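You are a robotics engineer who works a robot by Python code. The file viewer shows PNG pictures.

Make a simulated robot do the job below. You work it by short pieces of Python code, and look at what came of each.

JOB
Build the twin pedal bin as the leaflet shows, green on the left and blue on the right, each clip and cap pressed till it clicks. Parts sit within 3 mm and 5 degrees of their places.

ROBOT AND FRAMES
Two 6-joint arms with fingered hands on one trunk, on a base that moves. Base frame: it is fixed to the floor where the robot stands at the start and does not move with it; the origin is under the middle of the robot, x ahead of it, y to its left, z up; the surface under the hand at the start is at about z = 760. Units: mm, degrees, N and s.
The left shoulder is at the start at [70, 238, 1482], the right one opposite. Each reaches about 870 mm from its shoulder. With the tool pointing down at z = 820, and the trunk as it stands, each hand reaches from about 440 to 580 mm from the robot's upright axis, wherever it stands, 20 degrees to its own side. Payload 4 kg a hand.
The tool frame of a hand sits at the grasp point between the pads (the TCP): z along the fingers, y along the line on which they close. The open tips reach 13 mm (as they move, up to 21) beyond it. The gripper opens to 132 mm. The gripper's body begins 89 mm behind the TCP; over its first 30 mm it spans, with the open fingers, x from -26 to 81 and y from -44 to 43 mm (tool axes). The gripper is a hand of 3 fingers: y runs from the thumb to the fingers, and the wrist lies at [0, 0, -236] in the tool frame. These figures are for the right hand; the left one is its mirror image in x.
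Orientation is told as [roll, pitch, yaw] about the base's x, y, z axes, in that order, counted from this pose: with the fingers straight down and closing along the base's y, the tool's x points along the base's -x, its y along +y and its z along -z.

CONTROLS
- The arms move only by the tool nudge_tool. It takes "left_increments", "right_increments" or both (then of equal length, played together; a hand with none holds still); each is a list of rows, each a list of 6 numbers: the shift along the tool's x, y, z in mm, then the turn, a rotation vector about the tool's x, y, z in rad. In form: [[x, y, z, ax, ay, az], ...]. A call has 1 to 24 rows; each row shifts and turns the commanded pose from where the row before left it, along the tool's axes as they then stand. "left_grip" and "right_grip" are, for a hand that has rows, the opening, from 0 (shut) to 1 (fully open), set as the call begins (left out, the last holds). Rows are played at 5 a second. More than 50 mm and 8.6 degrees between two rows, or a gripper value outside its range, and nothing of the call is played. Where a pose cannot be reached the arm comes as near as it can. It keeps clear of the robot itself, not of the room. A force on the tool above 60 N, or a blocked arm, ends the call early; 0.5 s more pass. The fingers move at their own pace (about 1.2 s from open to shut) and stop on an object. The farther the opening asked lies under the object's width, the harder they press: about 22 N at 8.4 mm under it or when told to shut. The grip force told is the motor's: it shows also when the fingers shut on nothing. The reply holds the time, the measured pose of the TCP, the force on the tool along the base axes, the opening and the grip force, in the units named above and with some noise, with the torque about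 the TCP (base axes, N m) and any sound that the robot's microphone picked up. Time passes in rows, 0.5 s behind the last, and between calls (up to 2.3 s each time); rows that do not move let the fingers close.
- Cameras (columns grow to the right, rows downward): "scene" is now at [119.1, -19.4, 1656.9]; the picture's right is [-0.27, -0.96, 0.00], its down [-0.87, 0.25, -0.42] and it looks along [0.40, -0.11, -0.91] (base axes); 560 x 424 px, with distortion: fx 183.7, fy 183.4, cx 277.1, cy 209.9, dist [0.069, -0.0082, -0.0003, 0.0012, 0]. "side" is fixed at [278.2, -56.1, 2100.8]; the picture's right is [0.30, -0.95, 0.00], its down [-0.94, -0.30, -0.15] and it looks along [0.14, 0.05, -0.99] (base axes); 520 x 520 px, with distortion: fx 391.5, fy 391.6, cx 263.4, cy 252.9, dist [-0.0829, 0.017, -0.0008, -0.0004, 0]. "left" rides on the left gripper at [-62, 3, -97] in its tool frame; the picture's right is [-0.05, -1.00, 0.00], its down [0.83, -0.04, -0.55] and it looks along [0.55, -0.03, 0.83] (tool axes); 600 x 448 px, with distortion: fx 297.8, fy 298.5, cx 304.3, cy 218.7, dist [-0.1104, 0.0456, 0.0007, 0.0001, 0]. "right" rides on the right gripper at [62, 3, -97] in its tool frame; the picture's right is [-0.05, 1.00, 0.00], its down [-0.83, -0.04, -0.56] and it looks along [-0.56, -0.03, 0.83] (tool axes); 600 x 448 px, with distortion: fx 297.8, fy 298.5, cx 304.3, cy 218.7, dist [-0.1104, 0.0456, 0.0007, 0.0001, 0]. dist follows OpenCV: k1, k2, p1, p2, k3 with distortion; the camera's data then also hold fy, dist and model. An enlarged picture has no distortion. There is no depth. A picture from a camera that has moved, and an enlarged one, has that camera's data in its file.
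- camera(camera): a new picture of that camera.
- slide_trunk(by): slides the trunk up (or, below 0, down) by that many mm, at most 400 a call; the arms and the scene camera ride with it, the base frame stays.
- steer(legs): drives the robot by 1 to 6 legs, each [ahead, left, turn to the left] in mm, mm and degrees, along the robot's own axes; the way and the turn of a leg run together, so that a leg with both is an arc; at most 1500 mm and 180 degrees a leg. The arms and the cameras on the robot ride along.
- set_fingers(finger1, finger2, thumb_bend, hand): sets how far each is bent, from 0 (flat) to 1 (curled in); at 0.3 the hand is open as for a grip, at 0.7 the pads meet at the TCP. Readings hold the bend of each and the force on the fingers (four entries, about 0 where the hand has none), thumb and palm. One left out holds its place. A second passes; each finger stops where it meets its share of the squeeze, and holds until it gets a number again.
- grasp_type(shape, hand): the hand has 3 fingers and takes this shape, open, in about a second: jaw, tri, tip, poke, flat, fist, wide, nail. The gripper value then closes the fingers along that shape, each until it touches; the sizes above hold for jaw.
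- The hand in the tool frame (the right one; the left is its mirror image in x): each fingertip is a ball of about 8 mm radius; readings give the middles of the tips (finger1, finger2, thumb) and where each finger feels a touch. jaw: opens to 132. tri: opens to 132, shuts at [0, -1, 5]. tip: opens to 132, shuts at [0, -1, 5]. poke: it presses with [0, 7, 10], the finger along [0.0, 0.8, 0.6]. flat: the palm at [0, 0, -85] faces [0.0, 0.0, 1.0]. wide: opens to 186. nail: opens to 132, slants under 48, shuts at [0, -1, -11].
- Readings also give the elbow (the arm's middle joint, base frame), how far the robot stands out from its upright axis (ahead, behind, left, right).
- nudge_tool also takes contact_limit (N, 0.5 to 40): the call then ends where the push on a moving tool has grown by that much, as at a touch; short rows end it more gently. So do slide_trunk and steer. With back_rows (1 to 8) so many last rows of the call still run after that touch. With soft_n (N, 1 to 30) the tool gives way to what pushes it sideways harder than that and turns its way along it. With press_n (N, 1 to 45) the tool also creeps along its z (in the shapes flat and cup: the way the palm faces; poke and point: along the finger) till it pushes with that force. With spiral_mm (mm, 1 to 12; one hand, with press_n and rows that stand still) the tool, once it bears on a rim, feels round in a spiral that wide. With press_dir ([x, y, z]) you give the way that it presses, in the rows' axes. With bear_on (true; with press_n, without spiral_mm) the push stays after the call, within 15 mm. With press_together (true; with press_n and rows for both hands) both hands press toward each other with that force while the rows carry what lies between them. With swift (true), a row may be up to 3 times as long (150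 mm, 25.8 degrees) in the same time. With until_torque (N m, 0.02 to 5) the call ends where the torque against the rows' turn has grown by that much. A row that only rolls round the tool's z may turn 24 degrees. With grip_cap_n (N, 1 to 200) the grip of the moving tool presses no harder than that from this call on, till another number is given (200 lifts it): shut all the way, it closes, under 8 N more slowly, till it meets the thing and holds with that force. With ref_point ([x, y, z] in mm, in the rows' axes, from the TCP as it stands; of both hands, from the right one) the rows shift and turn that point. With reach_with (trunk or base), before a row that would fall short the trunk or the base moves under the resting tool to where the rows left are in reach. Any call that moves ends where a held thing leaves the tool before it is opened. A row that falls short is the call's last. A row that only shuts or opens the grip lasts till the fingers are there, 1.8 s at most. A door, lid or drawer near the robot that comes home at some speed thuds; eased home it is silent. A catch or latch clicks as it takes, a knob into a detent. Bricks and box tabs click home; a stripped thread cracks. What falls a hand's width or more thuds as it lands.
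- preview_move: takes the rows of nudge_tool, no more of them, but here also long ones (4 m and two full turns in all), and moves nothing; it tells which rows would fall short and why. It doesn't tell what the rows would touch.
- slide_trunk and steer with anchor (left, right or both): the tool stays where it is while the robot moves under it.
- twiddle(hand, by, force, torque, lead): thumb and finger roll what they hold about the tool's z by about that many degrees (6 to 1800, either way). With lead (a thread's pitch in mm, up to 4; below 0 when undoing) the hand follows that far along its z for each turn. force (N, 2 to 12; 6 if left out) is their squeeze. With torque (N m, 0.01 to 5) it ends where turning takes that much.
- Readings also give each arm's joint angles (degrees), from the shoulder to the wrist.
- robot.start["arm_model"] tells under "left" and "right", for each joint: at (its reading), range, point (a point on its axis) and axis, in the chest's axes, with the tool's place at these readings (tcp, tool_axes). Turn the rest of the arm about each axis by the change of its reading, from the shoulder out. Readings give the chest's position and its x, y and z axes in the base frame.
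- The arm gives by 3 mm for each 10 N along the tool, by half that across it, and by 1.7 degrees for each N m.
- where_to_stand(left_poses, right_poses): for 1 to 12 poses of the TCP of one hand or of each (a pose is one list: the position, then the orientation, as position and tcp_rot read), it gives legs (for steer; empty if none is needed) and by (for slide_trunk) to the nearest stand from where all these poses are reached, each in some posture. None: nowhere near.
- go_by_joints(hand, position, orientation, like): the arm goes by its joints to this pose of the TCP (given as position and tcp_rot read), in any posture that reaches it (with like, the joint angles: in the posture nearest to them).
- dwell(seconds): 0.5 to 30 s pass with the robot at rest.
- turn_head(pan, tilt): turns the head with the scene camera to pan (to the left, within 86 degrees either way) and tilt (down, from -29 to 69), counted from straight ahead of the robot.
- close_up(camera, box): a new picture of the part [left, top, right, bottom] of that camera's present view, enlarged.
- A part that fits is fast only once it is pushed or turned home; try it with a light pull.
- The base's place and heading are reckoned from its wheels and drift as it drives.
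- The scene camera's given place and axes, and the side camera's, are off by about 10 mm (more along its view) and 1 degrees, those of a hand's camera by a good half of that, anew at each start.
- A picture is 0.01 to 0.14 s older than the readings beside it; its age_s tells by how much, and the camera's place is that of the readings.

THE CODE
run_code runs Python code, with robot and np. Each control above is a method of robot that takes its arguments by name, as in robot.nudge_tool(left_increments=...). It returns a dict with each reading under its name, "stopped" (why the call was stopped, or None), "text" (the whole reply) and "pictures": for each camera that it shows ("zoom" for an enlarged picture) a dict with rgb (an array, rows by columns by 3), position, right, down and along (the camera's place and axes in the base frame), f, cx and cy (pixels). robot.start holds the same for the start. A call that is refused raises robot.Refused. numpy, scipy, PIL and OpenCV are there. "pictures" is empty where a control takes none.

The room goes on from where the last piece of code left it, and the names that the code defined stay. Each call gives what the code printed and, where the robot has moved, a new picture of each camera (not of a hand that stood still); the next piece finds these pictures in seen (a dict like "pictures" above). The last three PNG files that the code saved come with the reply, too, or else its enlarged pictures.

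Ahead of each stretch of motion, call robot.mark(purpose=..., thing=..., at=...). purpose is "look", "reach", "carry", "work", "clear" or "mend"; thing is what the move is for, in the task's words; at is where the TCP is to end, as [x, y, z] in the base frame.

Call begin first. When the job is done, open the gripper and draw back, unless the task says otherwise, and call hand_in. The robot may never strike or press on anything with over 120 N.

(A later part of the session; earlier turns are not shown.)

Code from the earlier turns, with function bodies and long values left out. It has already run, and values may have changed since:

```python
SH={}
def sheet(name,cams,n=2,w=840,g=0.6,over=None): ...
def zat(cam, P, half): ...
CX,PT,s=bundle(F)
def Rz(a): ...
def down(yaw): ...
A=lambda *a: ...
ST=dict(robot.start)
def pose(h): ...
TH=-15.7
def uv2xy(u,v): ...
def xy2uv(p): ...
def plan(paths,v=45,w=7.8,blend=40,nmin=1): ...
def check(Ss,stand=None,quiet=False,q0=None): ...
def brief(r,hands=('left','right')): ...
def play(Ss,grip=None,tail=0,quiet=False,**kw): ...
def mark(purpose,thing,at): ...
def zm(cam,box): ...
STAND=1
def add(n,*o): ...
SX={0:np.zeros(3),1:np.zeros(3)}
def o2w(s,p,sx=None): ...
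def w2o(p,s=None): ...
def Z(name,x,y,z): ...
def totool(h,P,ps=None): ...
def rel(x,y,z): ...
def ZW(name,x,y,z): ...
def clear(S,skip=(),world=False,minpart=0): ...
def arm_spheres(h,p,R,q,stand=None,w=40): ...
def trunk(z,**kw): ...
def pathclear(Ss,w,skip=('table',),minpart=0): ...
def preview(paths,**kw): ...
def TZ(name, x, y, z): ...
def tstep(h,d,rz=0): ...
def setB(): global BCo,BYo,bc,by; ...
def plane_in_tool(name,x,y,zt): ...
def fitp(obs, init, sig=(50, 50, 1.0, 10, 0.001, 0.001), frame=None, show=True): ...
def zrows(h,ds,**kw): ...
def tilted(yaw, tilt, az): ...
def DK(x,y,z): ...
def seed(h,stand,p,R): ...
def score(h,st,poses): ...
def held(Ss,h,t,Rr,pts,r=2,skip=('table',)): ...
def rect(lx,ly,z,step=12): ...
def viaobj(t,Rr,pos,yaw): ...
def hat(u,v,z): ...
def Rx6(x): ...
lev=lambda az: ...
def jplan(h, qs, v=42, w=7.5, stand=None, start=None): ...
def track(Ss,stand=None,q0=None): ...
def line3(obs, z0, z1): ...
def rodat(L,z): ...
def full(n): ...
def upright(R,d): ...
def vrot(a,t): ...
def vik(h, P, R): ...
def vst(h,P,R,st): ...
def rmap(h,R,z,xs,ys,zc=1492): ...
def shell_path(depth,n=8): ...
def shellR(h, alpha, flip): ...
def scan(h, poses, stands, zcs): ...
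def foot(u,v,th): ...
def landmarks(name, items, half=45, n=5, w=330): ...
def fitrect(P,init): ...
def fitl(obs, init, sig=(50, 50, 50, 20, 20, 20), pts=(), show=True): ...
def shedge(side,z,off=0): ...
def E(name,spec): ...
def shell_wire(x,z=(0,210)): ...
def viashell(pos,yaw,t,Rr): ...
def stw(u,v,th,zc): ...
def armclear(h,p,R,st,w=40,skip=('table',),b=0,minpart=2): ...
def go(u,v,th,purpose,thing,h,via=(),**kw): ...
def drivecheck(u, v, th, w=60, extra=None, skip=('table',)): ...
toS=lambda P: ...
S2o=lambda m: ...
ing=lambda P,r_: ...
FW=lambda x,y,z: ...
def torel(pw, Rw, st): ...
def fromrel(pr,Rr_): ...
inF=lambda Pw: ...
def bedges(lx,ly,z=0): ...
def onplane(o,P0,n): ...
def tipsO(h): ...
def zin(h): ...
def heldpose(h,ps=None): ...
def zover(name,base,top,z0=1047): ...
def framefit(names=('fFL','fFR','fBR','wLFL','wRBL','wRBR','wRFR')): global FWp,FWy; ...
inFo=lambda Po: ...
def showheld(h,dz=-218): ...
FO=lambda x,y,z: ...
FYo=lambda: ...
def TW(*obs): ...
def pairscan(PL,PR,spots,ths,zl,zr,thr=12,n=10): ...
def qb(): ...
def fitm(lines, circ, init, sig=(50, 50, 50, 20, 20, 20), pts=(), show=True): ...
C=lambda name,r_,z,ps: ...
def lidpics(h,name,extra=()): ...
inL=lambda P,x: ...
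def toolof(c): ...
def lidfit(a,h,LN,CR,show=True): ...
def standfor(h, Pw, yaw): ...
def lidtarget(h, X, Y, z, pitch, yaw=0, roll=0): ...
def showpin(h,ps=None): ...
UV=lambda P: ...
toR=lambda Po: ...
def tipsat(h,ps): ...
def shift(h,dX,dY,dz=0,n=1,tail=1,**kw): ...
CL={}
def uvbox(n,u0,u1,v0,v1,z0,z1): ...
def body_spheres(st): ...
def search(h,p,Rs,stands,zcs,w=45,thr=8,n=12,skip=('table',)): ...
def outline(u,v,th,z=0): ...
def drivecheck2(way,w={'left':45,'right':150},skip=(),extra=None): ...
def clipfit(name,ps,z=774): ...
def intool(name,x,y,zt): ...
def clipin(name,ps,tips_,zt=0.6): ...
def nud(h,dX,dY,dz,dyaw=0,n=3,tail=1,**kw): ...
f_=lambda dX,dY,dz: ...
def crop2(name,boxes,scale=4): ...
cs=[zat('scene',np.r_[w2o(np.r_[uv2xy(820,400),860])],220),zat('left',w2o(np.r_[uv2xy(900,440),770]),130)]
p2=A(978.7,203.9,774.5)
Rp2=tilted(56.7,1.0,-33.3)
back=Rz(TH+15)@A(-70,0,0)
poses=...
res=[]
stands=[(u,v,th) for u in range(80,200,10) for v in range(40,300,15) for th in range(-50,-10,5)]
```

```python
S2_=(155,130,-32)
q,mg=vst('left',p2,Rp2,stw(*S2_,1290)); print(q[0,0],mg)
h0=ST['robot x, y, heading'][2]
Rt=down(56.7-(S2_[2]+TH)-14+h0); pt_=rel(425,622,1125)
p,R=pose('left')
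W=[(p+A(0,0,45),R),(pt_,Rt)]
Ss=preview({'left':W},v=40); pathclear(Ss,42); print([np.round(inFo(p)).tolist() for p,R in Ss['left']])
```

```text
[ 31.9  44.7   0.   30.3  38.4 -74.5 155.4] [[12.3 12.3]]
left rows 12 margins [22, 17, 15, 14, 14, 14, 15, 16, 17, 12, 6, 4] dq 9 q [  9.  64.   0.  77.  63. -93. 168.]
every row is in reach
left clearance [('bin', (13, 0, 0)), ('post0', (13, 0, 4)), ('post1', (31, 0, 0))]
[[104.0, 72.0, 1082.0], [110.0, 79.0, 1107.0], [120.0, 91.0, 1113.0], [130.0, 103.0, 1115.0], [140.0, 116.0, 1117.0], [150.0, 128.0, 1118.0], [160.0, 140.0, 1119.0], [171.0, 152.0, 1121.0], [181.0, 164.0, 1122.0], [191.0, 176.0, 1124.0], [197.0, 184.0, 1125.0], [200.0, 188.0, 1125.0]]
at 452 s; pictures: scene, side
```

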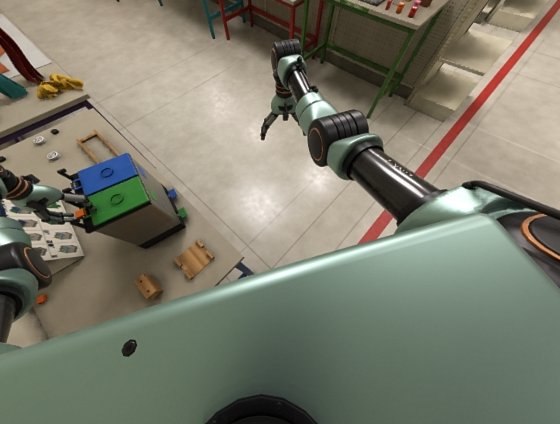

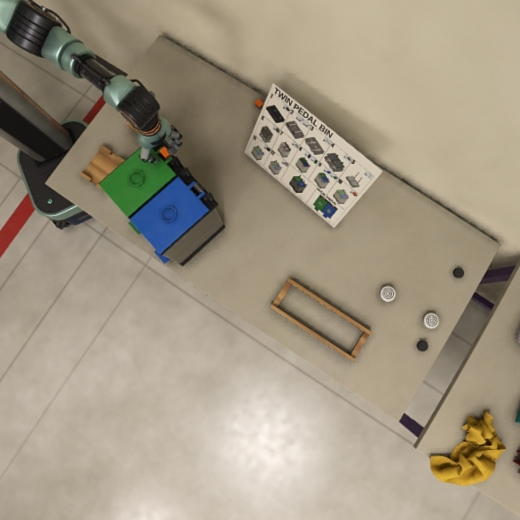

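```python
Rt=down(56.7-(S2_[2]+TH)-26+h0); pt_=rel(432,600,1128)
W=[(p+A(0,0,58),R),(pt_,Rt)]
Ss=plan({'left':W},v=40); check(Ss); pathclear(Ss,42)
mark('clear','orange hinge clip',pt_)
r=play(Ss,grip={'left':35/186})
for via in ([(-130,1150,-95),(-140,600,-60)],[(-150,1080,-90)],[(-120,1130,-90),(-100,520,-55)]):
    drivecheck2(via+[S2_],w={'left':35,'right':150})
cs=[zat('side',FW(101,69.8,1060),30),zat('scene',FO(103,72,1058),30)]
sheet('a',cs,2,700); SH['a162']=SH['a']
```

```text
left rows 11 margins [22, 17, 14, 13, 12, 13, 13, 15, 17, 15, 12] dq 9 q [ 10.  62.   0.  80.  61. -95. 160.]
left clearance [('bin', (13, 0, 0)), ('post0', (20, 0, 4)), ('post1', (31, 0, 0))]
t=455.0 stop=None
 left p=[751.3, 527.8, 1133.3] rpy=[0.0, -0.3, -49.1] F=[-1.0, 0.0, 1.6] M=[-0.01, -0.02, -0.01] w=35.0 gf=0.1 ff=[0.1, 0.1, 0.0, 0.1, 0.0, 0.0] q=[9, 64, 0, 81, 62, -95, 160]
 NOTE left joints allow a turn about the tool's z of: [330.0, -10.0]
drive clearance [(('left', 'post0'), (26, 0, 1, 0.47)), (('body', 'stretch'), (36, 7, 0, 0.47)), (('left', 'wall'), (48, 2, 2, 1.0)), (('body', 'table'), (49, 8, 2, 1.0)), (('left', 'bin'), (64, 0, 1, 0.32)), (('left', 'post1'), (90, 1, 1, 0.63)), (('left', 'leaf'), (97, 0, 2, 0.95))]
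drive clearance [(('body', 'stretch'), (17, 7, 0, 0.47)), (('left', 'post0'), (26, 0, 1, 0.16)), (('left', 'wall'), (48, 2, 1, 1.0)), (('body', 'table'), (49, 8, 1, 1.0)), (('left', 'bin'), (64, 0, 1, 0.11)), (('left', 'post1'), (76, 1, 1, 0.26)), (('left', 'leaf'), (97, 0, 1, 0.95))]
drive clearance [(('body', 'stretch'), (32, 7, 0, 0.53)), (('left', 'post0'), (42, 0, 1, 0.42)), (('left', 'wall'), (48, 2, 2, 1.0)), (('body', 'table'), (49, 8, 2, 1.0)), (('left', 'bin'), (68, 0, 1, 0.42)), (('left', 'leaf'), (97, 0, 2, 0.95)), (('left', 'post1'), (117, 1, 1, 0.58))]
at 455 s; pictures: scene, left, side, a.png
```

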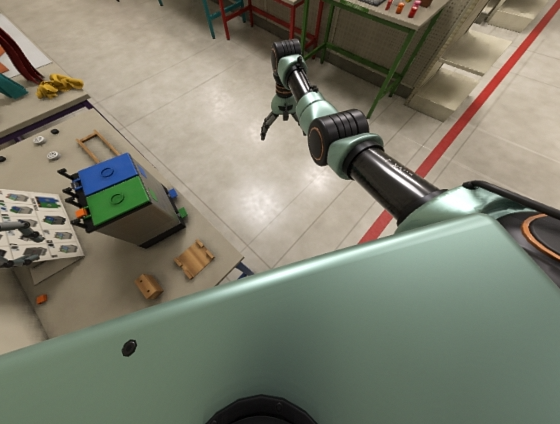

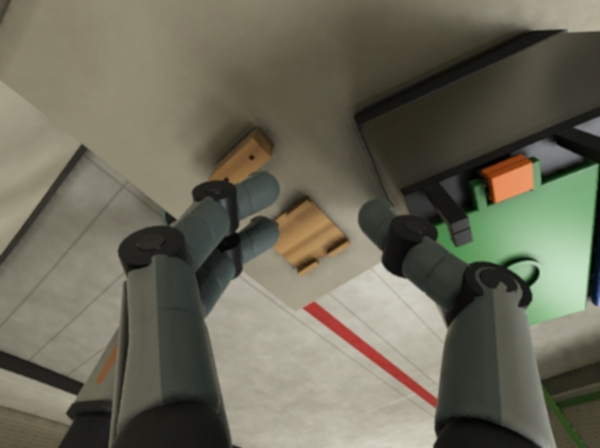

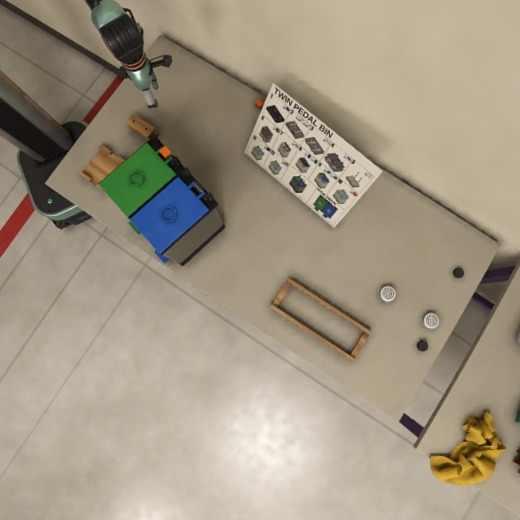

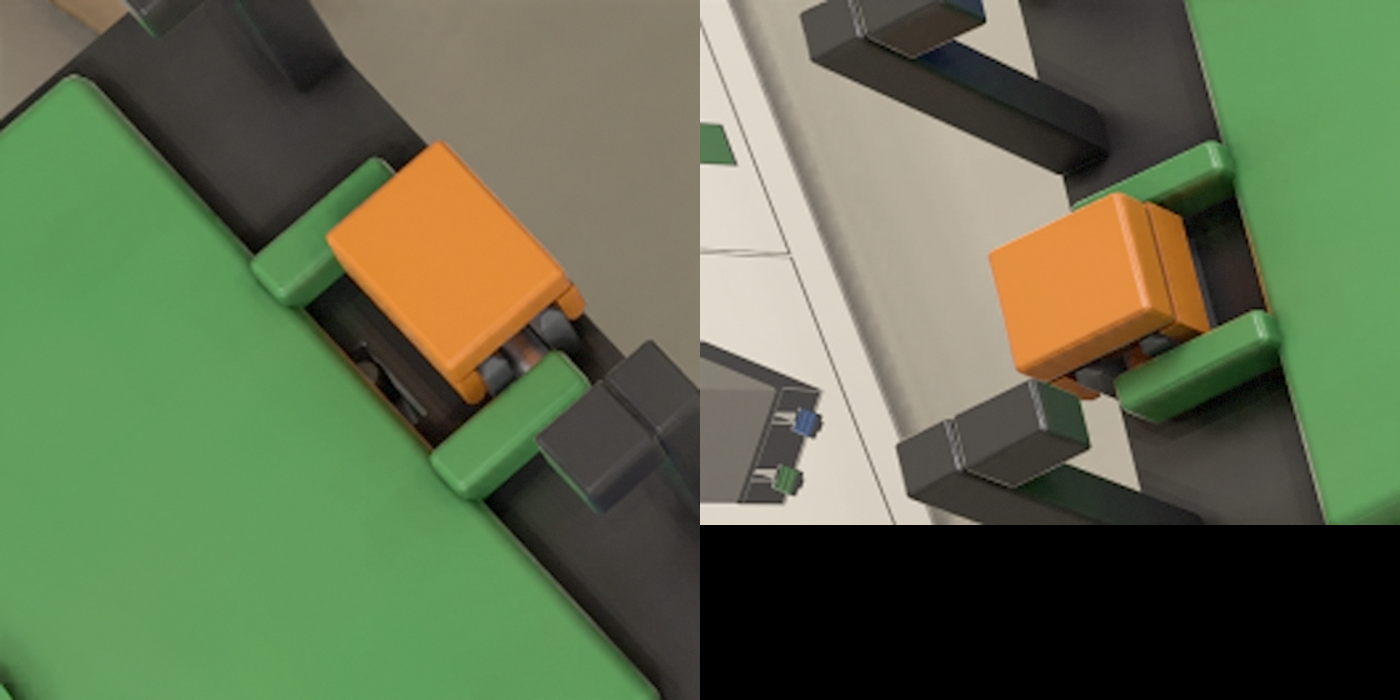

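```python
cs=[zat('left',FO(104,70,1056),32)]
sheet('a',cs,1,1000,g=0.45); SH['a163']=SH['a']
for via in ([(-140,1230,-92),(-140,560,-58)],[(-120,1250,-90),(-130,540,-55)]):
    drivecheck2(via+[S2_],w={'left':35,'right':150})
```

```text
drive clearance [(('left', 'post0'), (34, 0, 1, 0.63)), (('left', 'wall'), (48, 2, 2, 1.0)), (('body', 'table'), (49, 8, 2, 1.0)), (('body', 'stretch'), (52, 7, 0, 0.0)), (('left', 'bin'), (65, 0, 1, 0.63)), (('left', 'leaf'), (97, 0, 2, 0.95)), (('left', 'post1'), (103, 1, 1, 0.79))]
drive clearance [(('left', 'wall'), (48, 2, 2, 1.0)), (('body', 'table'), (49, 8, 2, 1.0)), (('body', 'stretch'), (52, 7, 0, 0.0)), (('left', 'post0'), (58, 0, 1, 0.68)), (('left', 'bin'), (78, 0, 1, 0.63)), (('left', 'leaf'), (97, 0, 2, 0.95)), (('left', 'post1'), (129, 1, 1, 0.84))]
at 455 s; pictures: a.png
```

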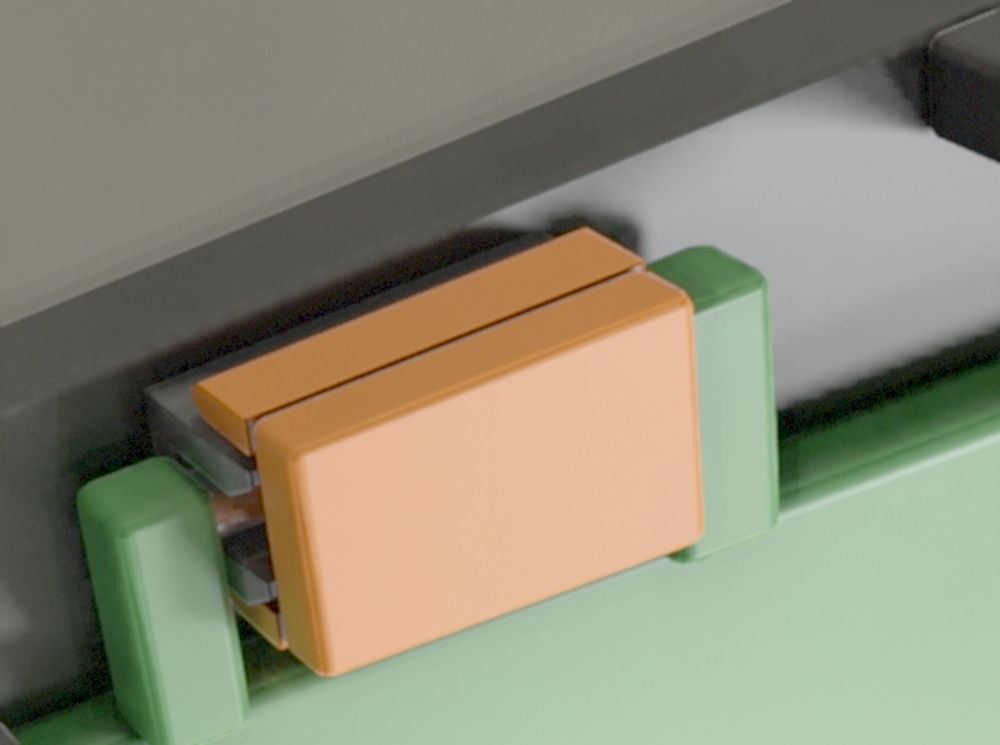

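```python
r=go(152,130,-32,'reach','orange hinge clip','left',via=[(-120,1250,-90),(-130,540,-55)])
landmarks('a164',[('scene',n) for n in ['fFR','fBR','leafBR','leafTR','leafb','leafg','cap1','cap2','filt1','filt2']]+[('right',n) for n in ['cap1','cap2','filt1','filt2']]+[('left',n) for n in ['leafTL']],n=4,w=400)
```

```text
legs [[135.5, -393.2, 30.6], [684.7, -226.5, 35.0], [490.1, -104.0, 23.0]] -> [249.9, 81.5, -39.0]
t=465.0 stop=None
 left p=[962.3, 274.6, 1131.8] rpy=[0.2, -0.2, 39.8] F=[-0.5, 0.2, -0.3] M=[-0.02, -0.02, -0.01] w=35.0 gf=0.1 ff=[0.0, 0.1, 0.1, 0.1, 0.0, 0.0] q=[9, 64, 0, 81, 62, -95, 160]
 right p=[641.3, -489.8, 1134.7] rpy=[0.5, 7.3, -49.9] F=[0.1, 0.7, 0.0] M=[-0.02, 0.0, 0.01] w=147.6 gf=0.0 ff=[0.0, 0.0, 0.0, 0.0, 0.0, 0.0] q=[64, -3, 0, 30, 1, -101, -76]
stand uv [141.1  96. ] -32.284964987047275
at 465 s; pictures: scene, right, left, side, a.png
```

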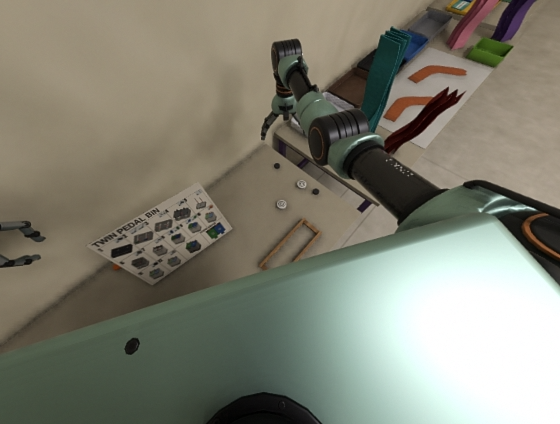

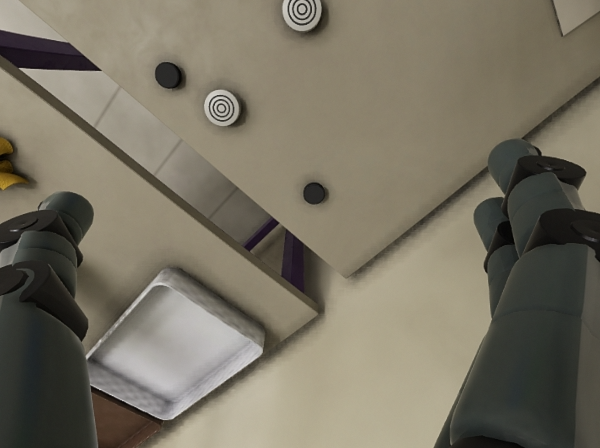

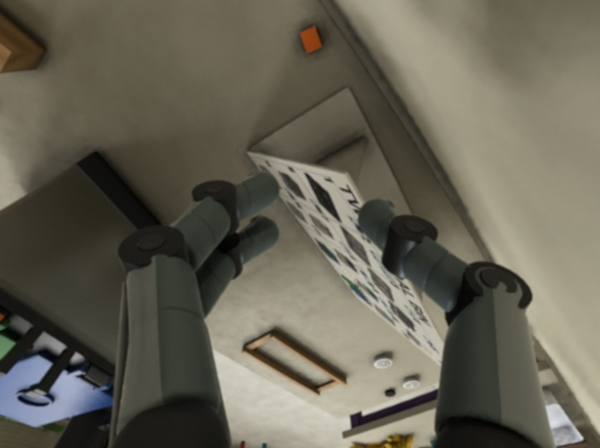

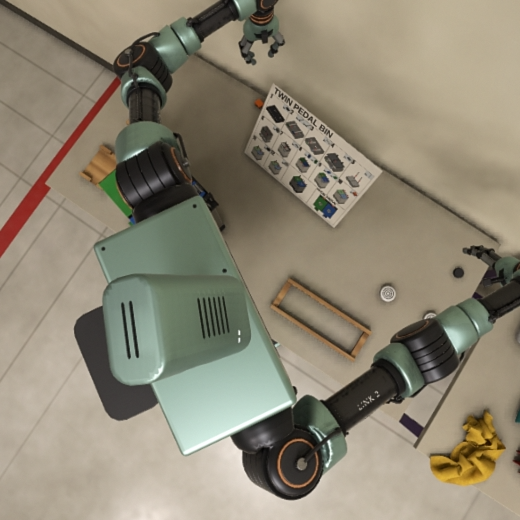

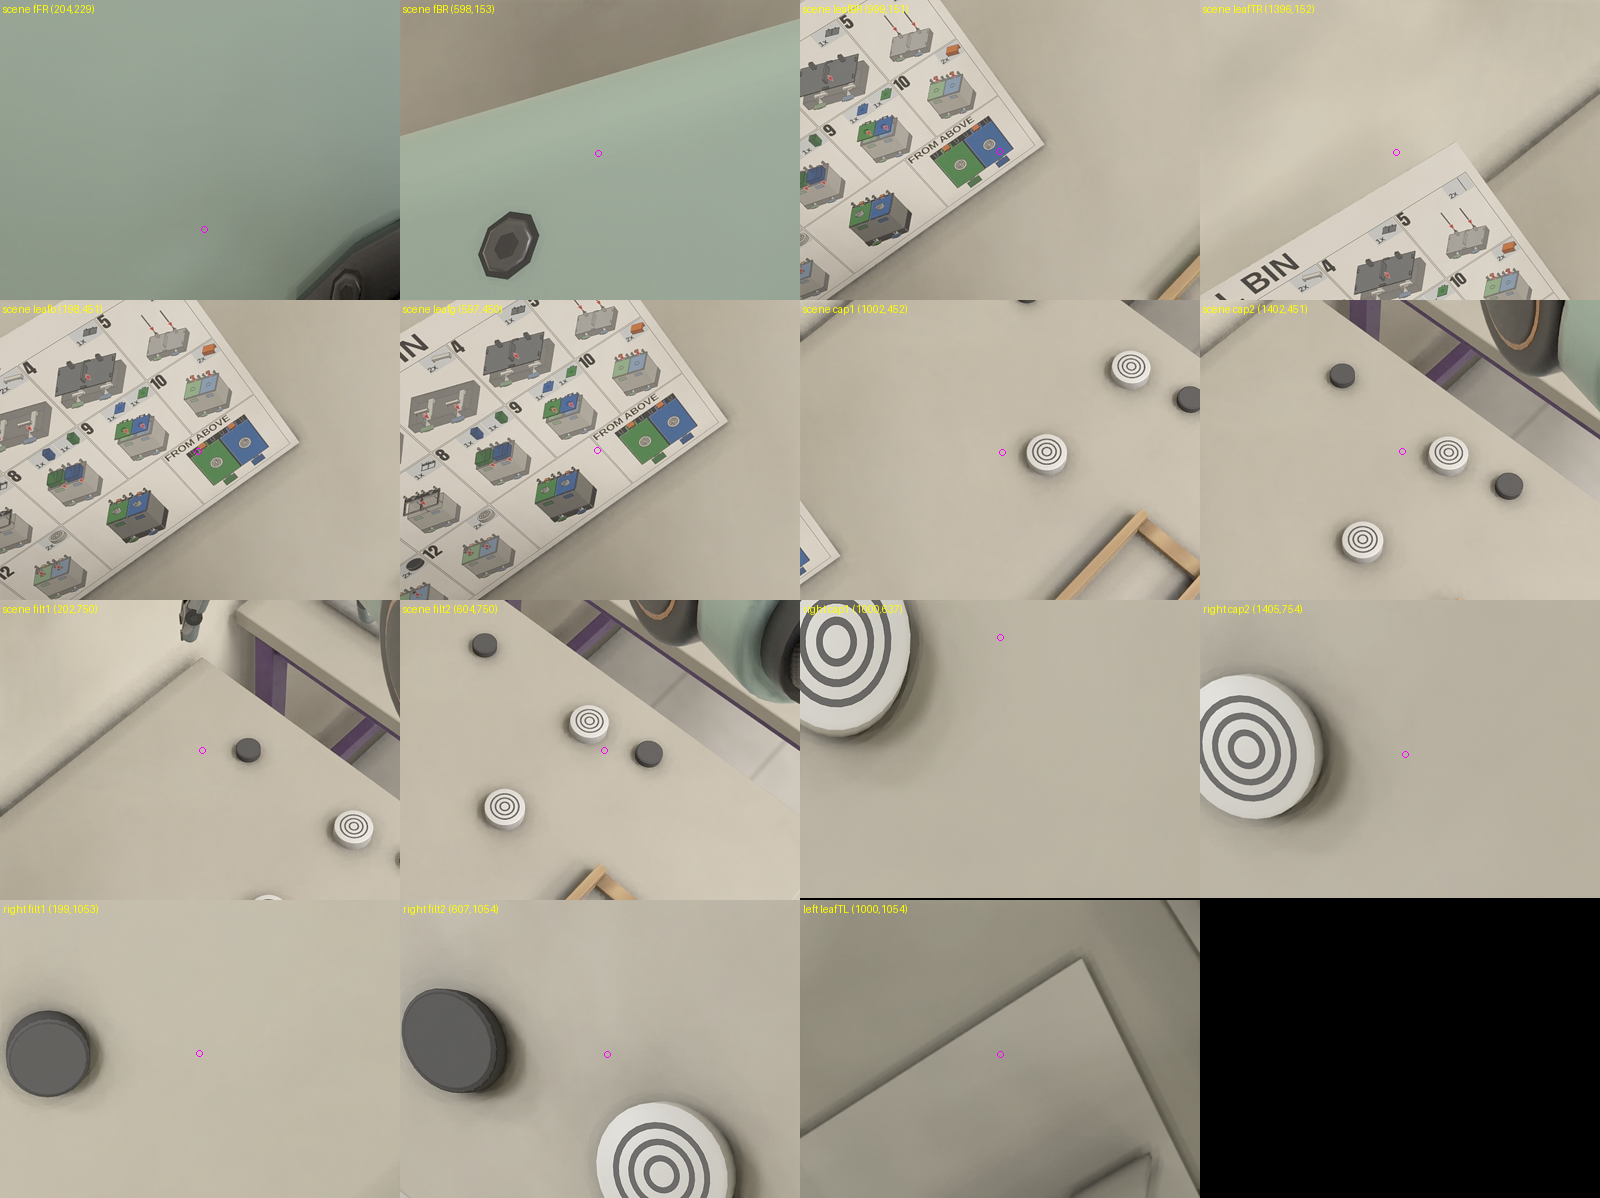

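```python
add('leafBR',('a164',1045,144)); add('leafTR',('a164',1455,142)); add('leafb',('a164',245,442)); add('leafg',('a164',645,441))
add('cap1',('a164',1046,451),('a164',836,642)); add('cap2',('a164',1448,452),('a164',1246,749)); add('filt1',('a164',248,749),('a164',48,1059)); add('filt2',('a164',649,753),('a164',449,1041))
qb(); framefit()
def standnow(): return (*xy2uv(o2w(STAND,rel(0,0,0))),ST['robot x, y, heading'][2]+SX[STAND][2]-TH)
print('stand',np.round(standnow(),1), 'left TCP uv',xy2uv(o2w(STAND,pose('left')[0])[:2]))
for n in ['cap1','cap2','filt1','filt2']: print(n,PT[n],xy2uv(PT[n][:2]))
cs=[zat('left',w2o(CL['oc2'][0]),30),zm('left',[230,70,430,220]),zat('left',w2o(PT['leafTL']),25),zat('side',PT['leafTL']+A(40,0,0),220)]
sheet('a',cs,2,760); SH['a165']=SH['a']
```

```text
stand 17 [-52.4  -6.3  -7.4] rms 0.85 pose noise max [0.4 0.5 0.9 0.1 0.1 0.1]
 outlier ('leafBR', ('a142', 139, 516)) [1.2 3. ]
 outlier ('fFL', ('a142', 168, 199)) [-4.5  1.4]
frame [ 481.8  339.5 1044.4] -28.828759116720228 res [ 0.  -0.4 -0.3  0.2  0.4  0.1  0.5  0.2 -0.7  0.3 -0.3  0.1  0.4 -0.5] z [1043.7 1043.5 1045.  1044.8 1044.4 1044.4 1044.8]
stand [169.8 125.9 -30.7] left TCP uv [846.8 420. ]
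cap1 [ 459.1 -431.   777.3] [ 558.6 -290.7]
cap2 [ 417.4 -598.7  777.4] [ 563.8 -463.4]
filt1 [ 606.5 -652.3  769.7] [ 760.3 -463.8]
filt2 [ 327.  -595.8  769.9] [ 476.  -485.1]
at 465 s; pictures: a.png
```

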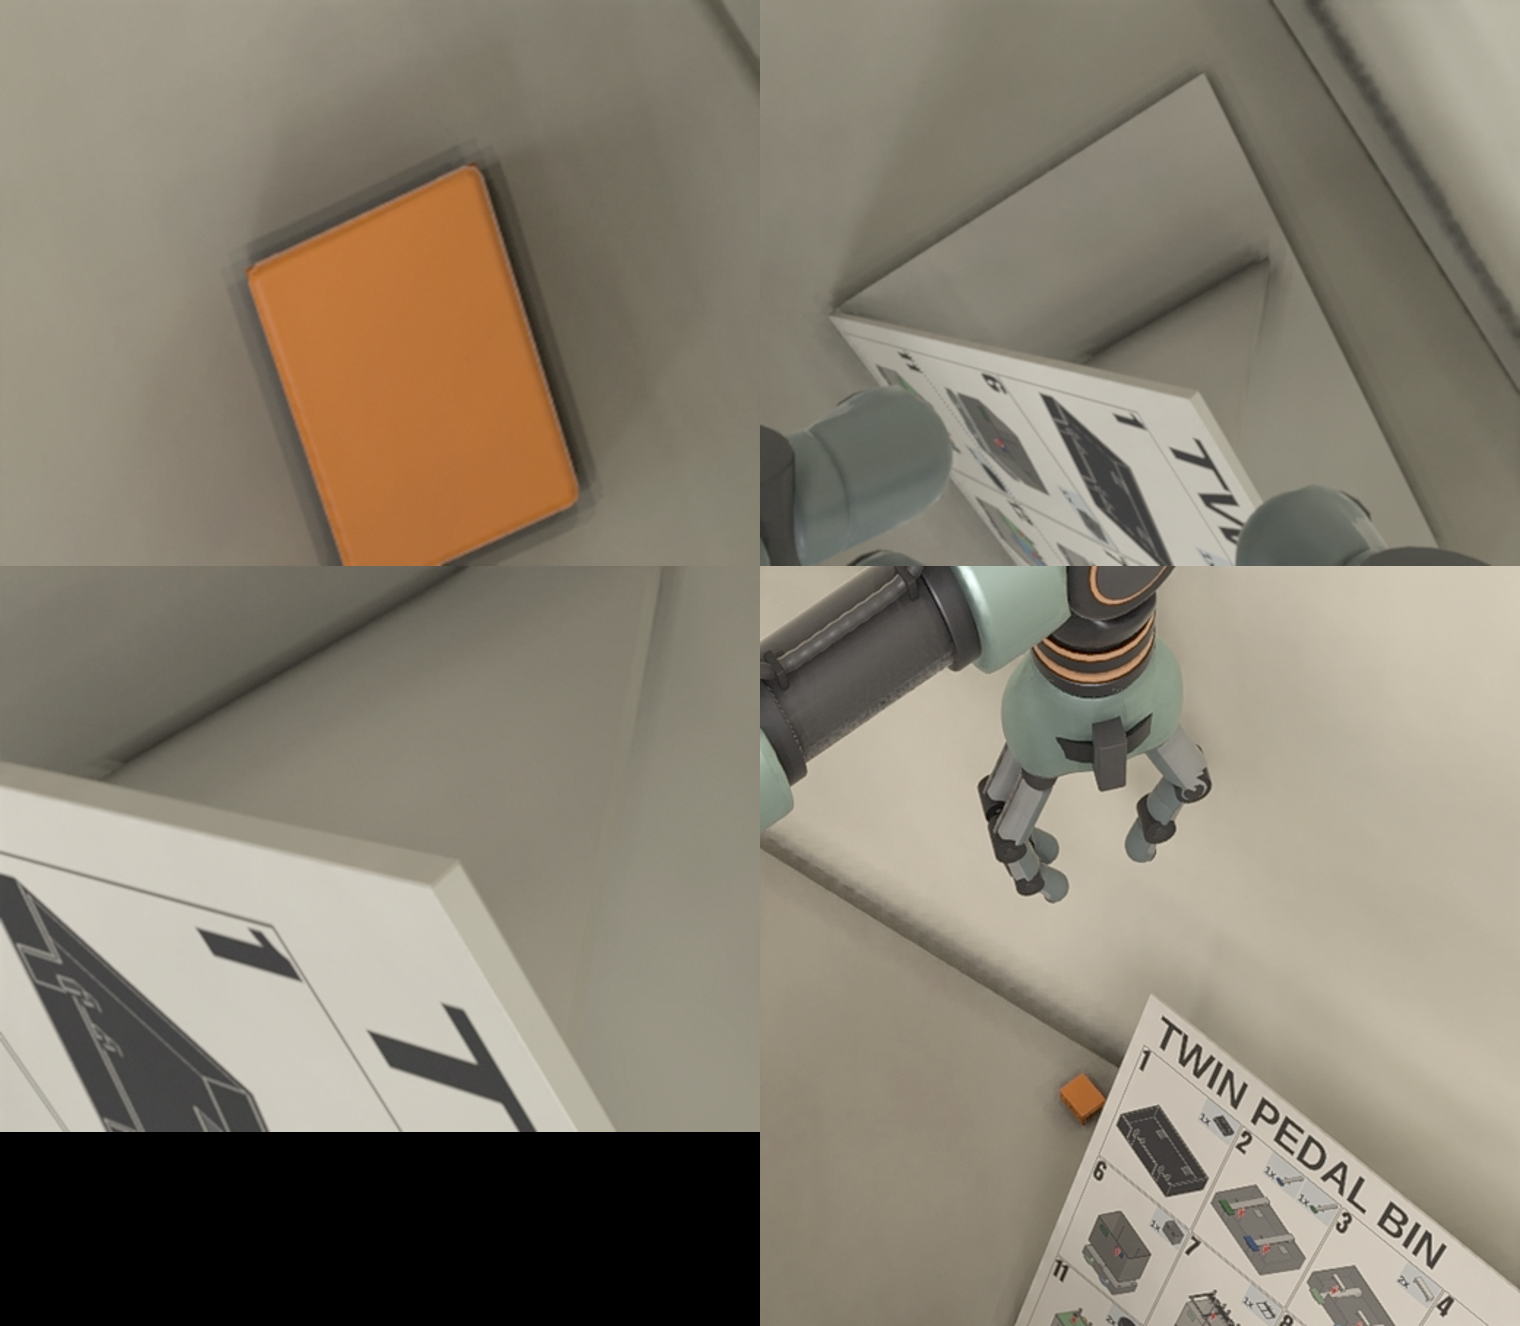

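```python
P3=[Z('a165',x,y,774) for x,y in [(246,268),(482,161),(581,501)]]; c=(P3[0]+P3[2])/2; e=P3[2]-P3[1]; d=P3[1]-P3[0]
print('clip',c,np.degrees(np.arctan2(e[1],e[0])),np.degrees(np.arctan2(d[1],d[0])),np.linalg.norm(e),np.linalg.norm(d),'from world',w2o(CL['oc2'][0]),-123.3-SX[STAND][2])
print('leafTL',xy2uv(ZW('a165',433,888,1026)[:2]),xy2uv(ZW('a165',460,860,1023)[:2]),xy2uv(PT['leafTL'][:2]),'BL',xy2uv(ZW('a165',830,316,764)[:2]),'foot',xy2uv(ZW('a165',1203,73,763)[:2]))
print('table back edge',xy2uv(ZW('a165',1272,3,760)[:2]),xy2uv(ZW('a165',1518,390,760)[:2]))
oc2o=(c+w2o(CL['oc2'][0]))/2; yaw2=56.7-SX[STAND][2]
Rg=tilted(yaw2,1.0,yaw2-90); zc=1285
stn=stw(*standnow(),zc)
pgw=o2w(STAND,oc2o); Rw=Rz(SX[STAND][2])@Rg
for dz in (0,30,60,100,130,160,207):
    st=(*stn[:3],zc+dz); q,mg=vst('left',pgw+A(0,0,dz),Rw,st); Sx=arm_spheres('left',pgw+A(0,0,dz),Rw,q[0,0],st,35)
    print(dz,round(mg[0,0]),np.round(q[0,0]).astype(int).tolist(),clear(Sx,('table',),world=True),clear(Sx[Sx[:,4]>=2],('table','leaf','post2','post3','post1','bin'),world=True)[0])
print(clear(body_spheres(stn),world=True))
pr,Rr_=pose('right'); Sx=arm_spheres('right',pr,Rr_,np.array(ST['right_joint angles']),None,150); Sx[:,2]-=207; print('right arm',clear(Sx))
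```

```text
clip [1010.5  309.9  774. ] -116.95975521048572 -26.64488449618267 27.74997490058471 22.517388548866467 from world [1008.   309.4  774. ] -115.9205856604796
leafTL [851.1 382. ] [853.4 381.2] [849.5 380.4] BL [702.6 399.8] foot [893.3 376.7]
table back edge [929.1 380. ] [931.5 162.6]
0 13 [26, 45, 0, 39, 41, -77, 159] [('wall', (5, 1)), ('post2', (28, 5)), ('post1', (39, 5))] ('wall', (20, 2))
30 13 [26, 45, 0, 39, 41, -77, 159] [('wall', (5, 1)), ('leaf', (43, 3)), ('post2', (51, 5))] ('wall', (20, 2))
60 13 [26, 45, 0, 39, 41, -77, 159] [('wall', (5, 1)), ('leaf', (45, 2)), ('post1', (63, 5))] ('wall', (20, 2))
100 13 [26, 45, 0, 39, 41, -77, 159] [('wall', (5, 1)), ('leaf', (34, 2)), ('post1', (87, 5))] ('wall', (20, 2))
130 13 [26, 45, 0, 39, 41, -77, 159] [('wall', (5, 1)), ('leaf', (31, 2)), ('post1', (108, 5))] ('wall', (20, 2))
160 13 [26, 45, 0, 39, 41, -77, 159] [('wall', (5, 1)), ('leaf', (34, 2)), ('post1', (132, 5))] ('wall', (20, 2))
207 13 [26, 45, 0, 39, 41, -77, 159] [('wall', (5, 1)), ('leaf', (62, 2)), ('post1', (173, 5))] ('wall', (20, 2))
[('table', (36, 8)), ('post3', (132, 9)), ('bin', (134, 9))]
right arm [('table', (153, 0)), ('stretchR', (216, 0)), ('table2', (224, 0))]
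at 465 s; pictures: none, as the robot has not moved
```

```python
Rg=tilted(yaw2-0.5,1.0,yaw2-90); pg=oc2o+Rg@A(0.6,6,0); pg[2]=968
p,R=pose('left')
W=[(0.25*p+0.75*pg+A(0,0,45)+Rg@A(0,6,0),tilted(yaw2-10,1.0,yaw2-90)),(pg,Rg)]
Ss=preview({'left':W},v=30); pathclear(Ss,35)
mark('reach','orange hinge clip',A(pg[0],pg[1],775))
r=play(Ss,tail=1,contact_limit=None) if False else play(Ss,tail=1)
cs=[zat('left',oc2o,35),full('left'),zat('side',PT['leafTL']+A(40,40,0),160),full('scene')]
sheet('a',cs,2,760); SH['a166']=SH['a']
```

```text
left rows 8 margins [12, 11, 11, 11, 11, 13, 14, 15] dq 8 q [ 28.  44.   0.  36.  40. -75. 157.]
every row is in reach
left clearance [('wall', (11, 1, 7)), ('leaf', (52, 2, 7)), ('post1', (160, 5, 4)), ('post0', (185, 5, 1))]
t=467.0 stop=None
 left p=[1005.4, 312.4, 967.3] rpy=[-1.2, 0.2, 63.5] F=[-0.1, 1.0, 0.2] M=[0.0, 0.04, 0.02] w=35.0 gf=0.0 ff=[0.0, 0.0, 0.1, 0.0, 0.0, 0.0] q=[27, 45, 0, 38, 41, -76, 157]
 NOTE left joints allow a turn about the tool's z of: [330.0, -10.0]
at 467 s; pictures: scene, left, side, a.png
```

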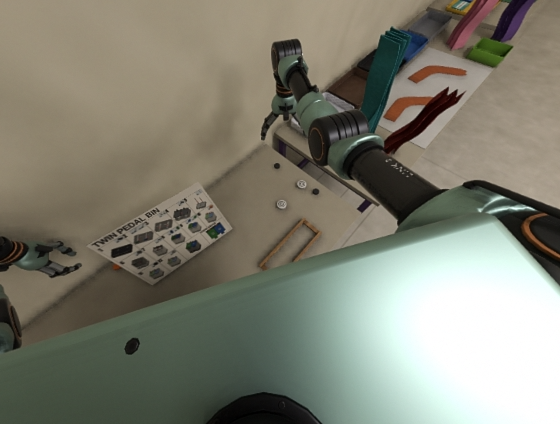

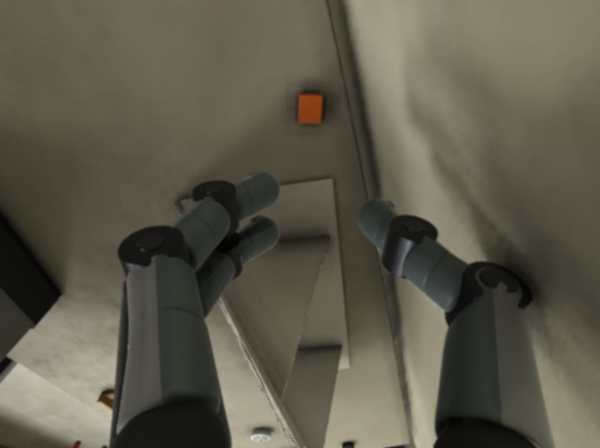

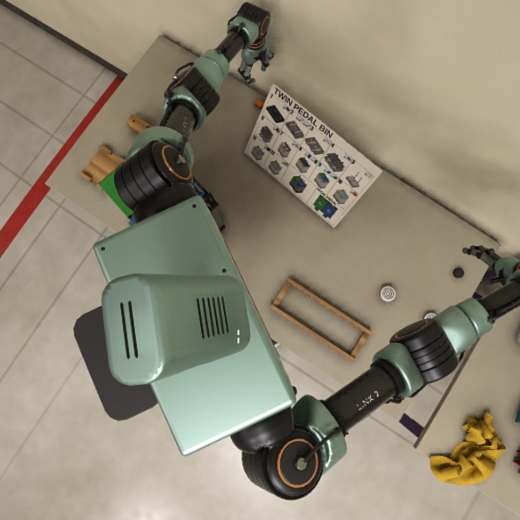

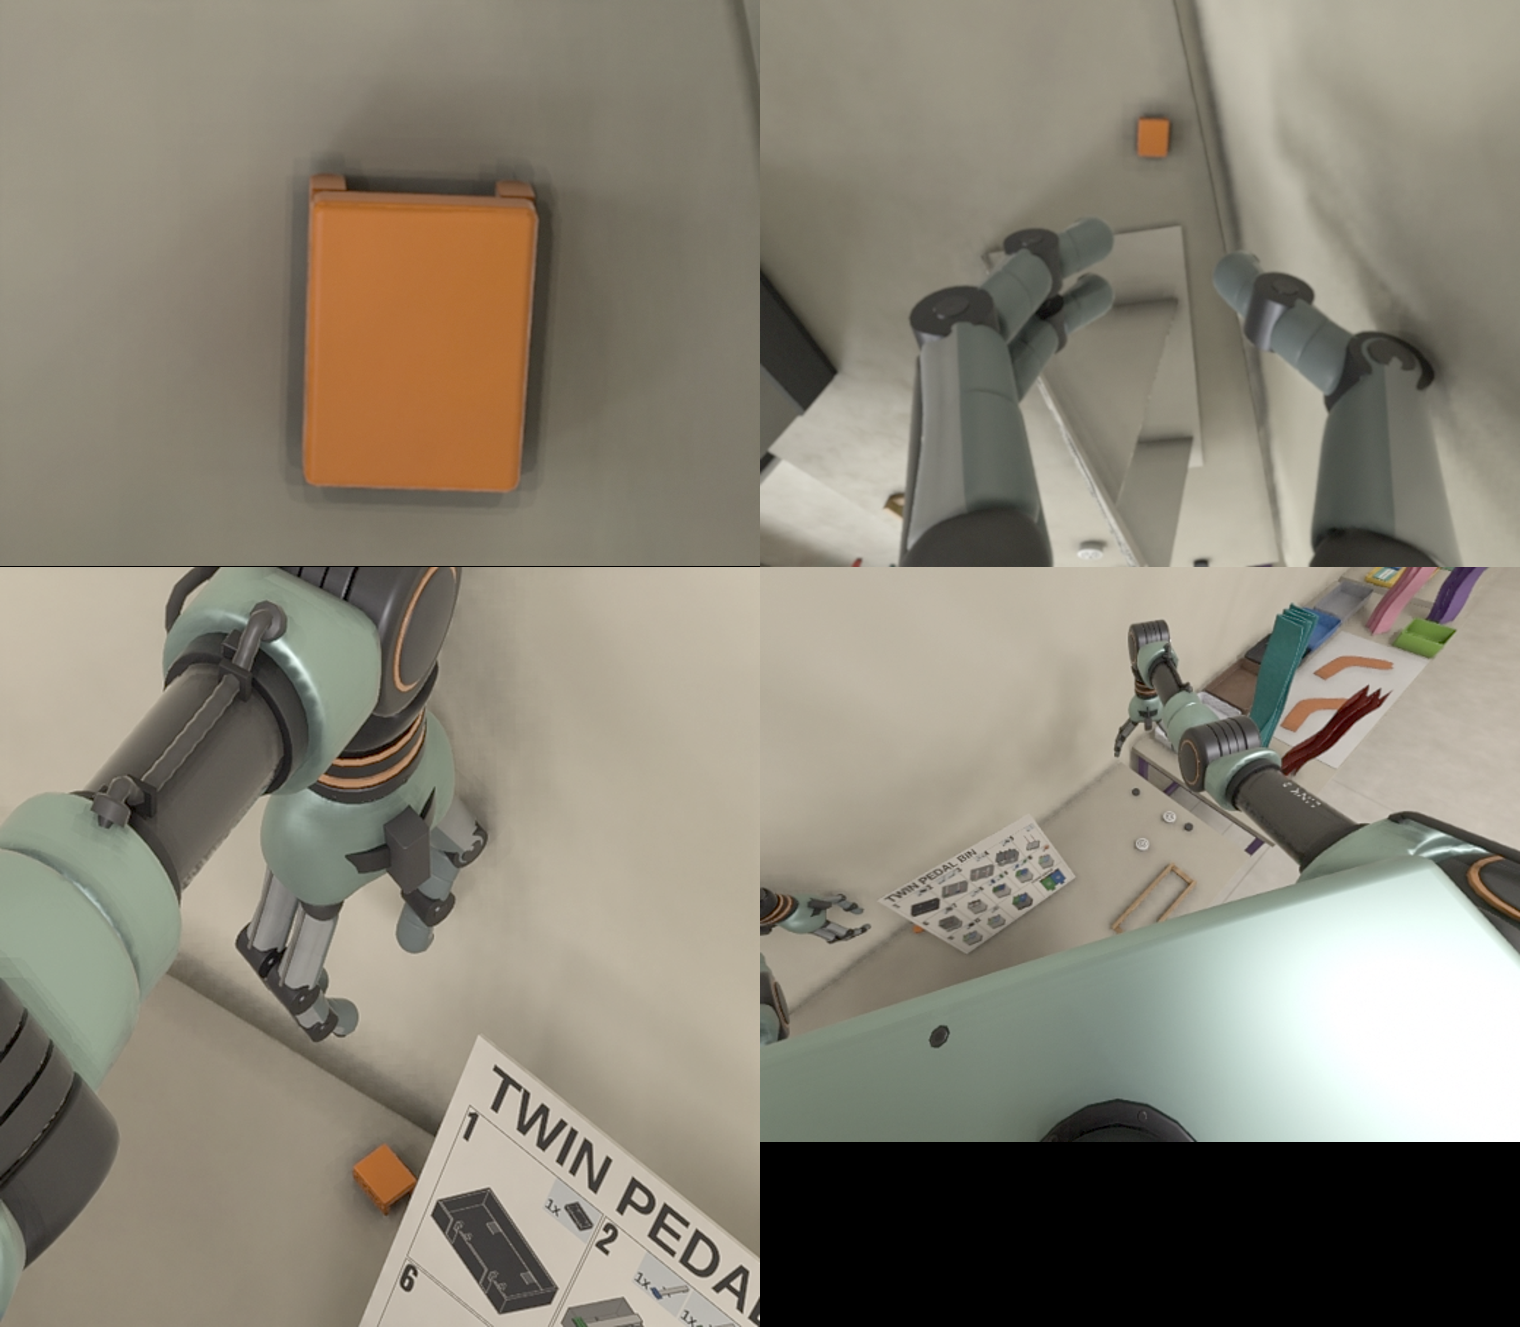

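```python
c,a1,a2=clipfit('a166',[(309,202),(539,209),(518,492),(303,485)]); print(totool('left',c))
trunk(1492-(967.3-800),contact_limit=5)
brief(ST,['left'])
cs=[zat('left',c,40),full('left'),zat('side',PT['leafTL']+A(20,20,-40),130),zat('side',CL['oc2'][0],40)]
sheet('a',cs,2,760); SH['a167']=SH['a']
```

```text
clip [1010.1  310.9  774. ] edge01 -25.9 edge12 -115.9 [np.float64(22.8), np.float64(27.7), np.float64(22.4), np.float64(27.6)]
[ -1.4  -0.8 193.4]
chest [252.9, 80.2, 1326.0] None
t=477.9 stop=None
 left p=[1003.7, 313.0, 802.0] rpy=[-1.1, 0.2, 63.5] F=[0.0, 0.1, -0.8] M=[-0.01, -0.03, -0.01] w=35.0 gf=0.1 ff=[0.0, 0.1, 0.1, 0.1, 0.0, 0.1] q=[27, 44, 0, 37, 40, -75, 157]
at 478 s; pictures: scene, right, left, side, a.png
```

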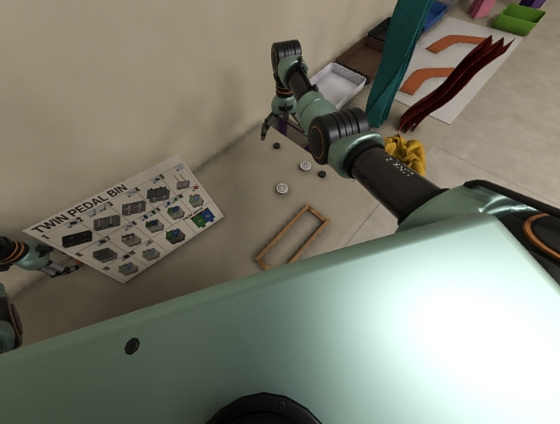

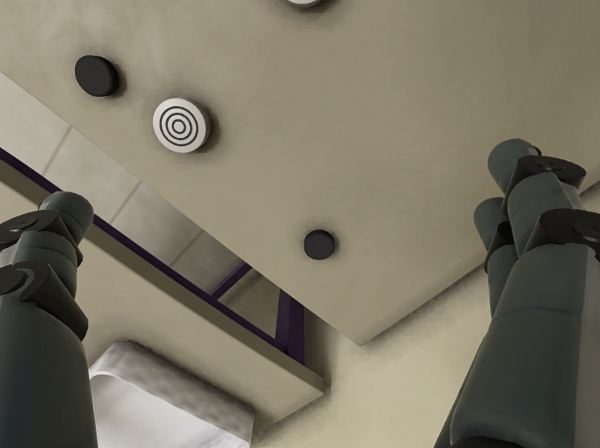

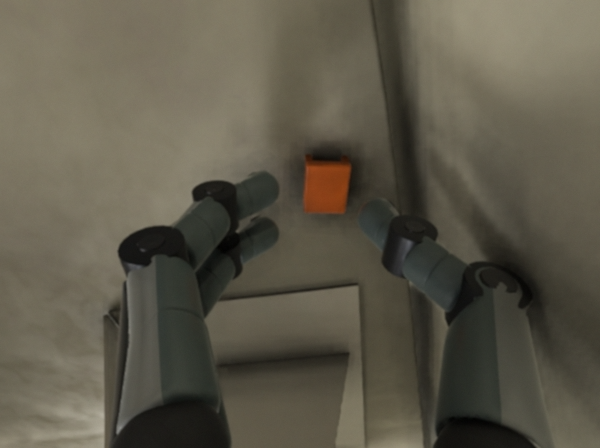

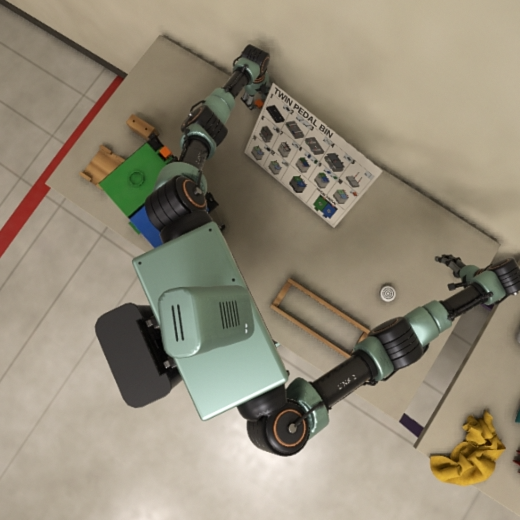

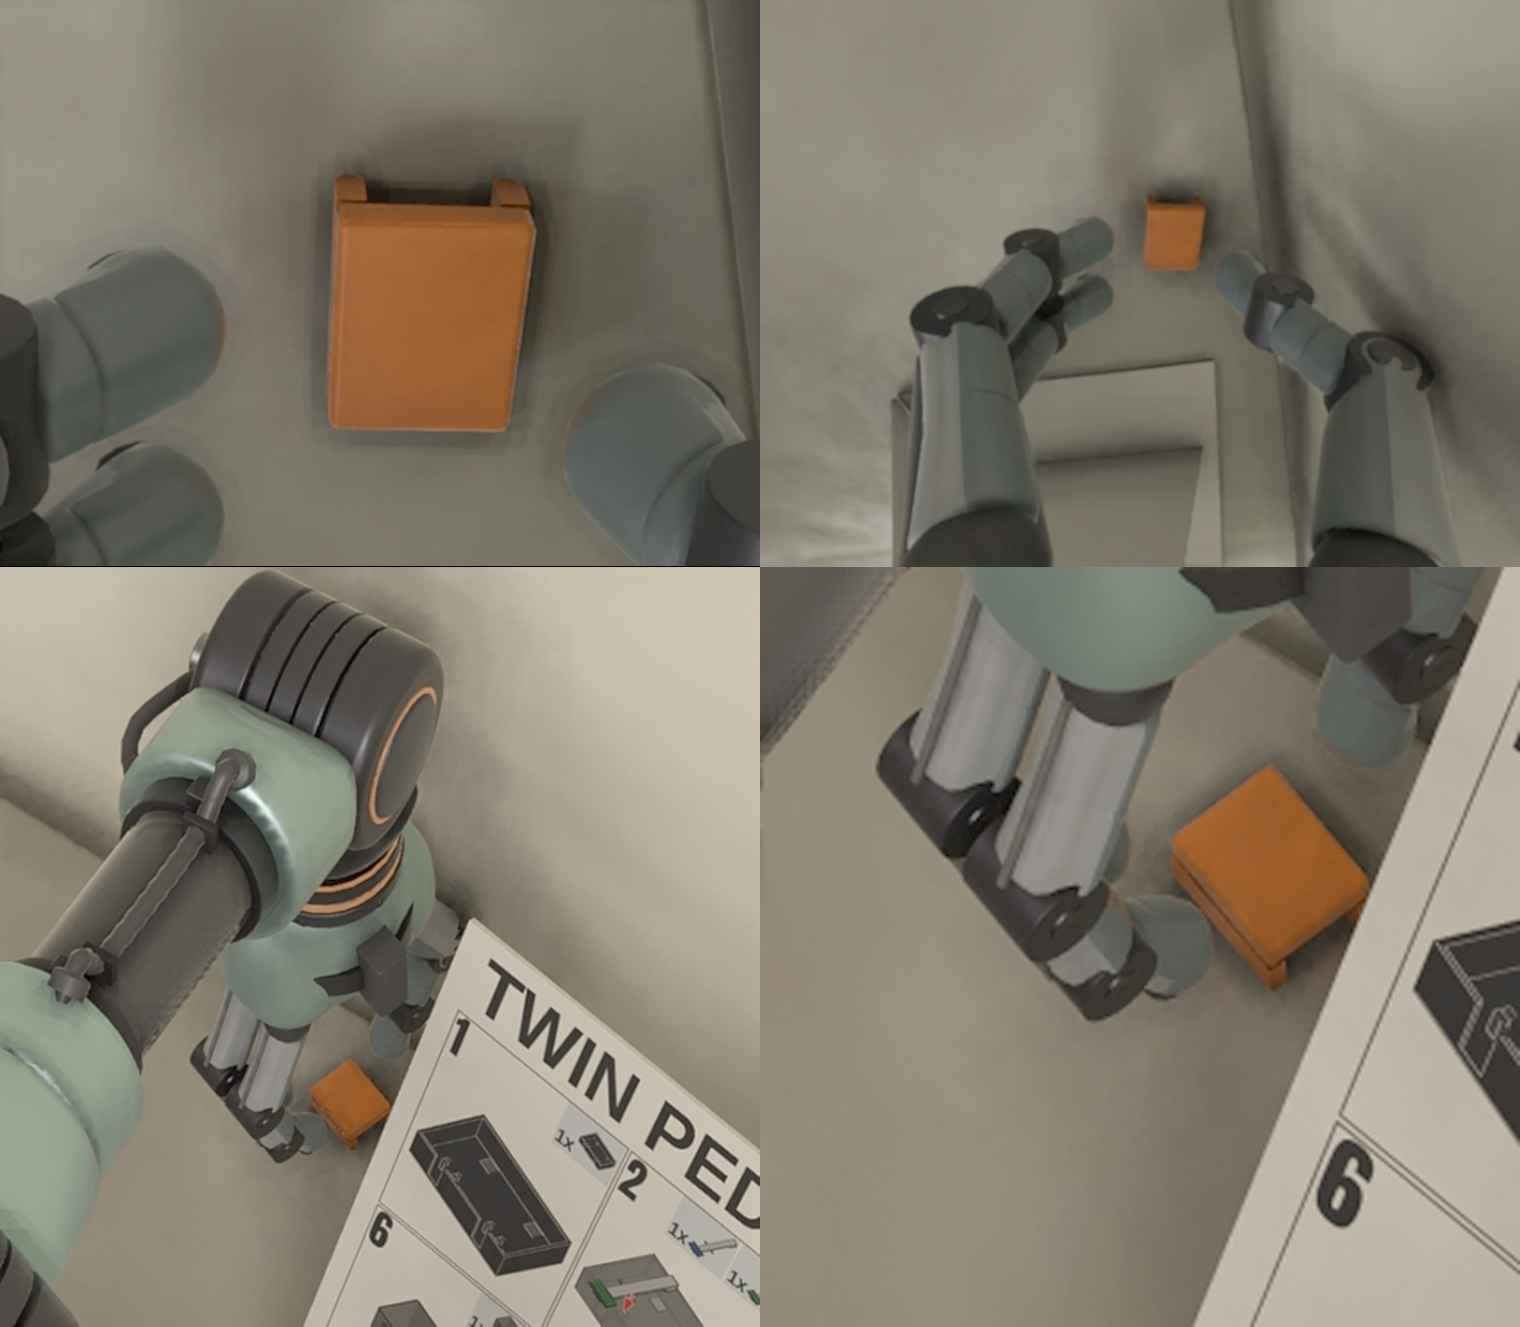

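```python
ps=toolof(SH['a167'][0][0])
c,a1,a2=clipfit('a167',[(335,221),(537,224),(507,433),(329,429)],773.7); print(ps[0],'in tool',totool('left',c,ps),'vertical offset',Rz(63.5).T@(c-ps[0]))
```

```text
clip [1010.2  309.7  773.7] edge01 -25.8 edge12 -115.7 [np.float64(22.8), np.float64(28.1), np.float64(22.2), np.float64(27.7)]
[1004.8  313.4  802.1] in tool [ 0.8 -6.  28.5] vertical offset [ -0.9  -6.5 -28.4]
at 478 s; pictures: none, as the robot has not moved
```

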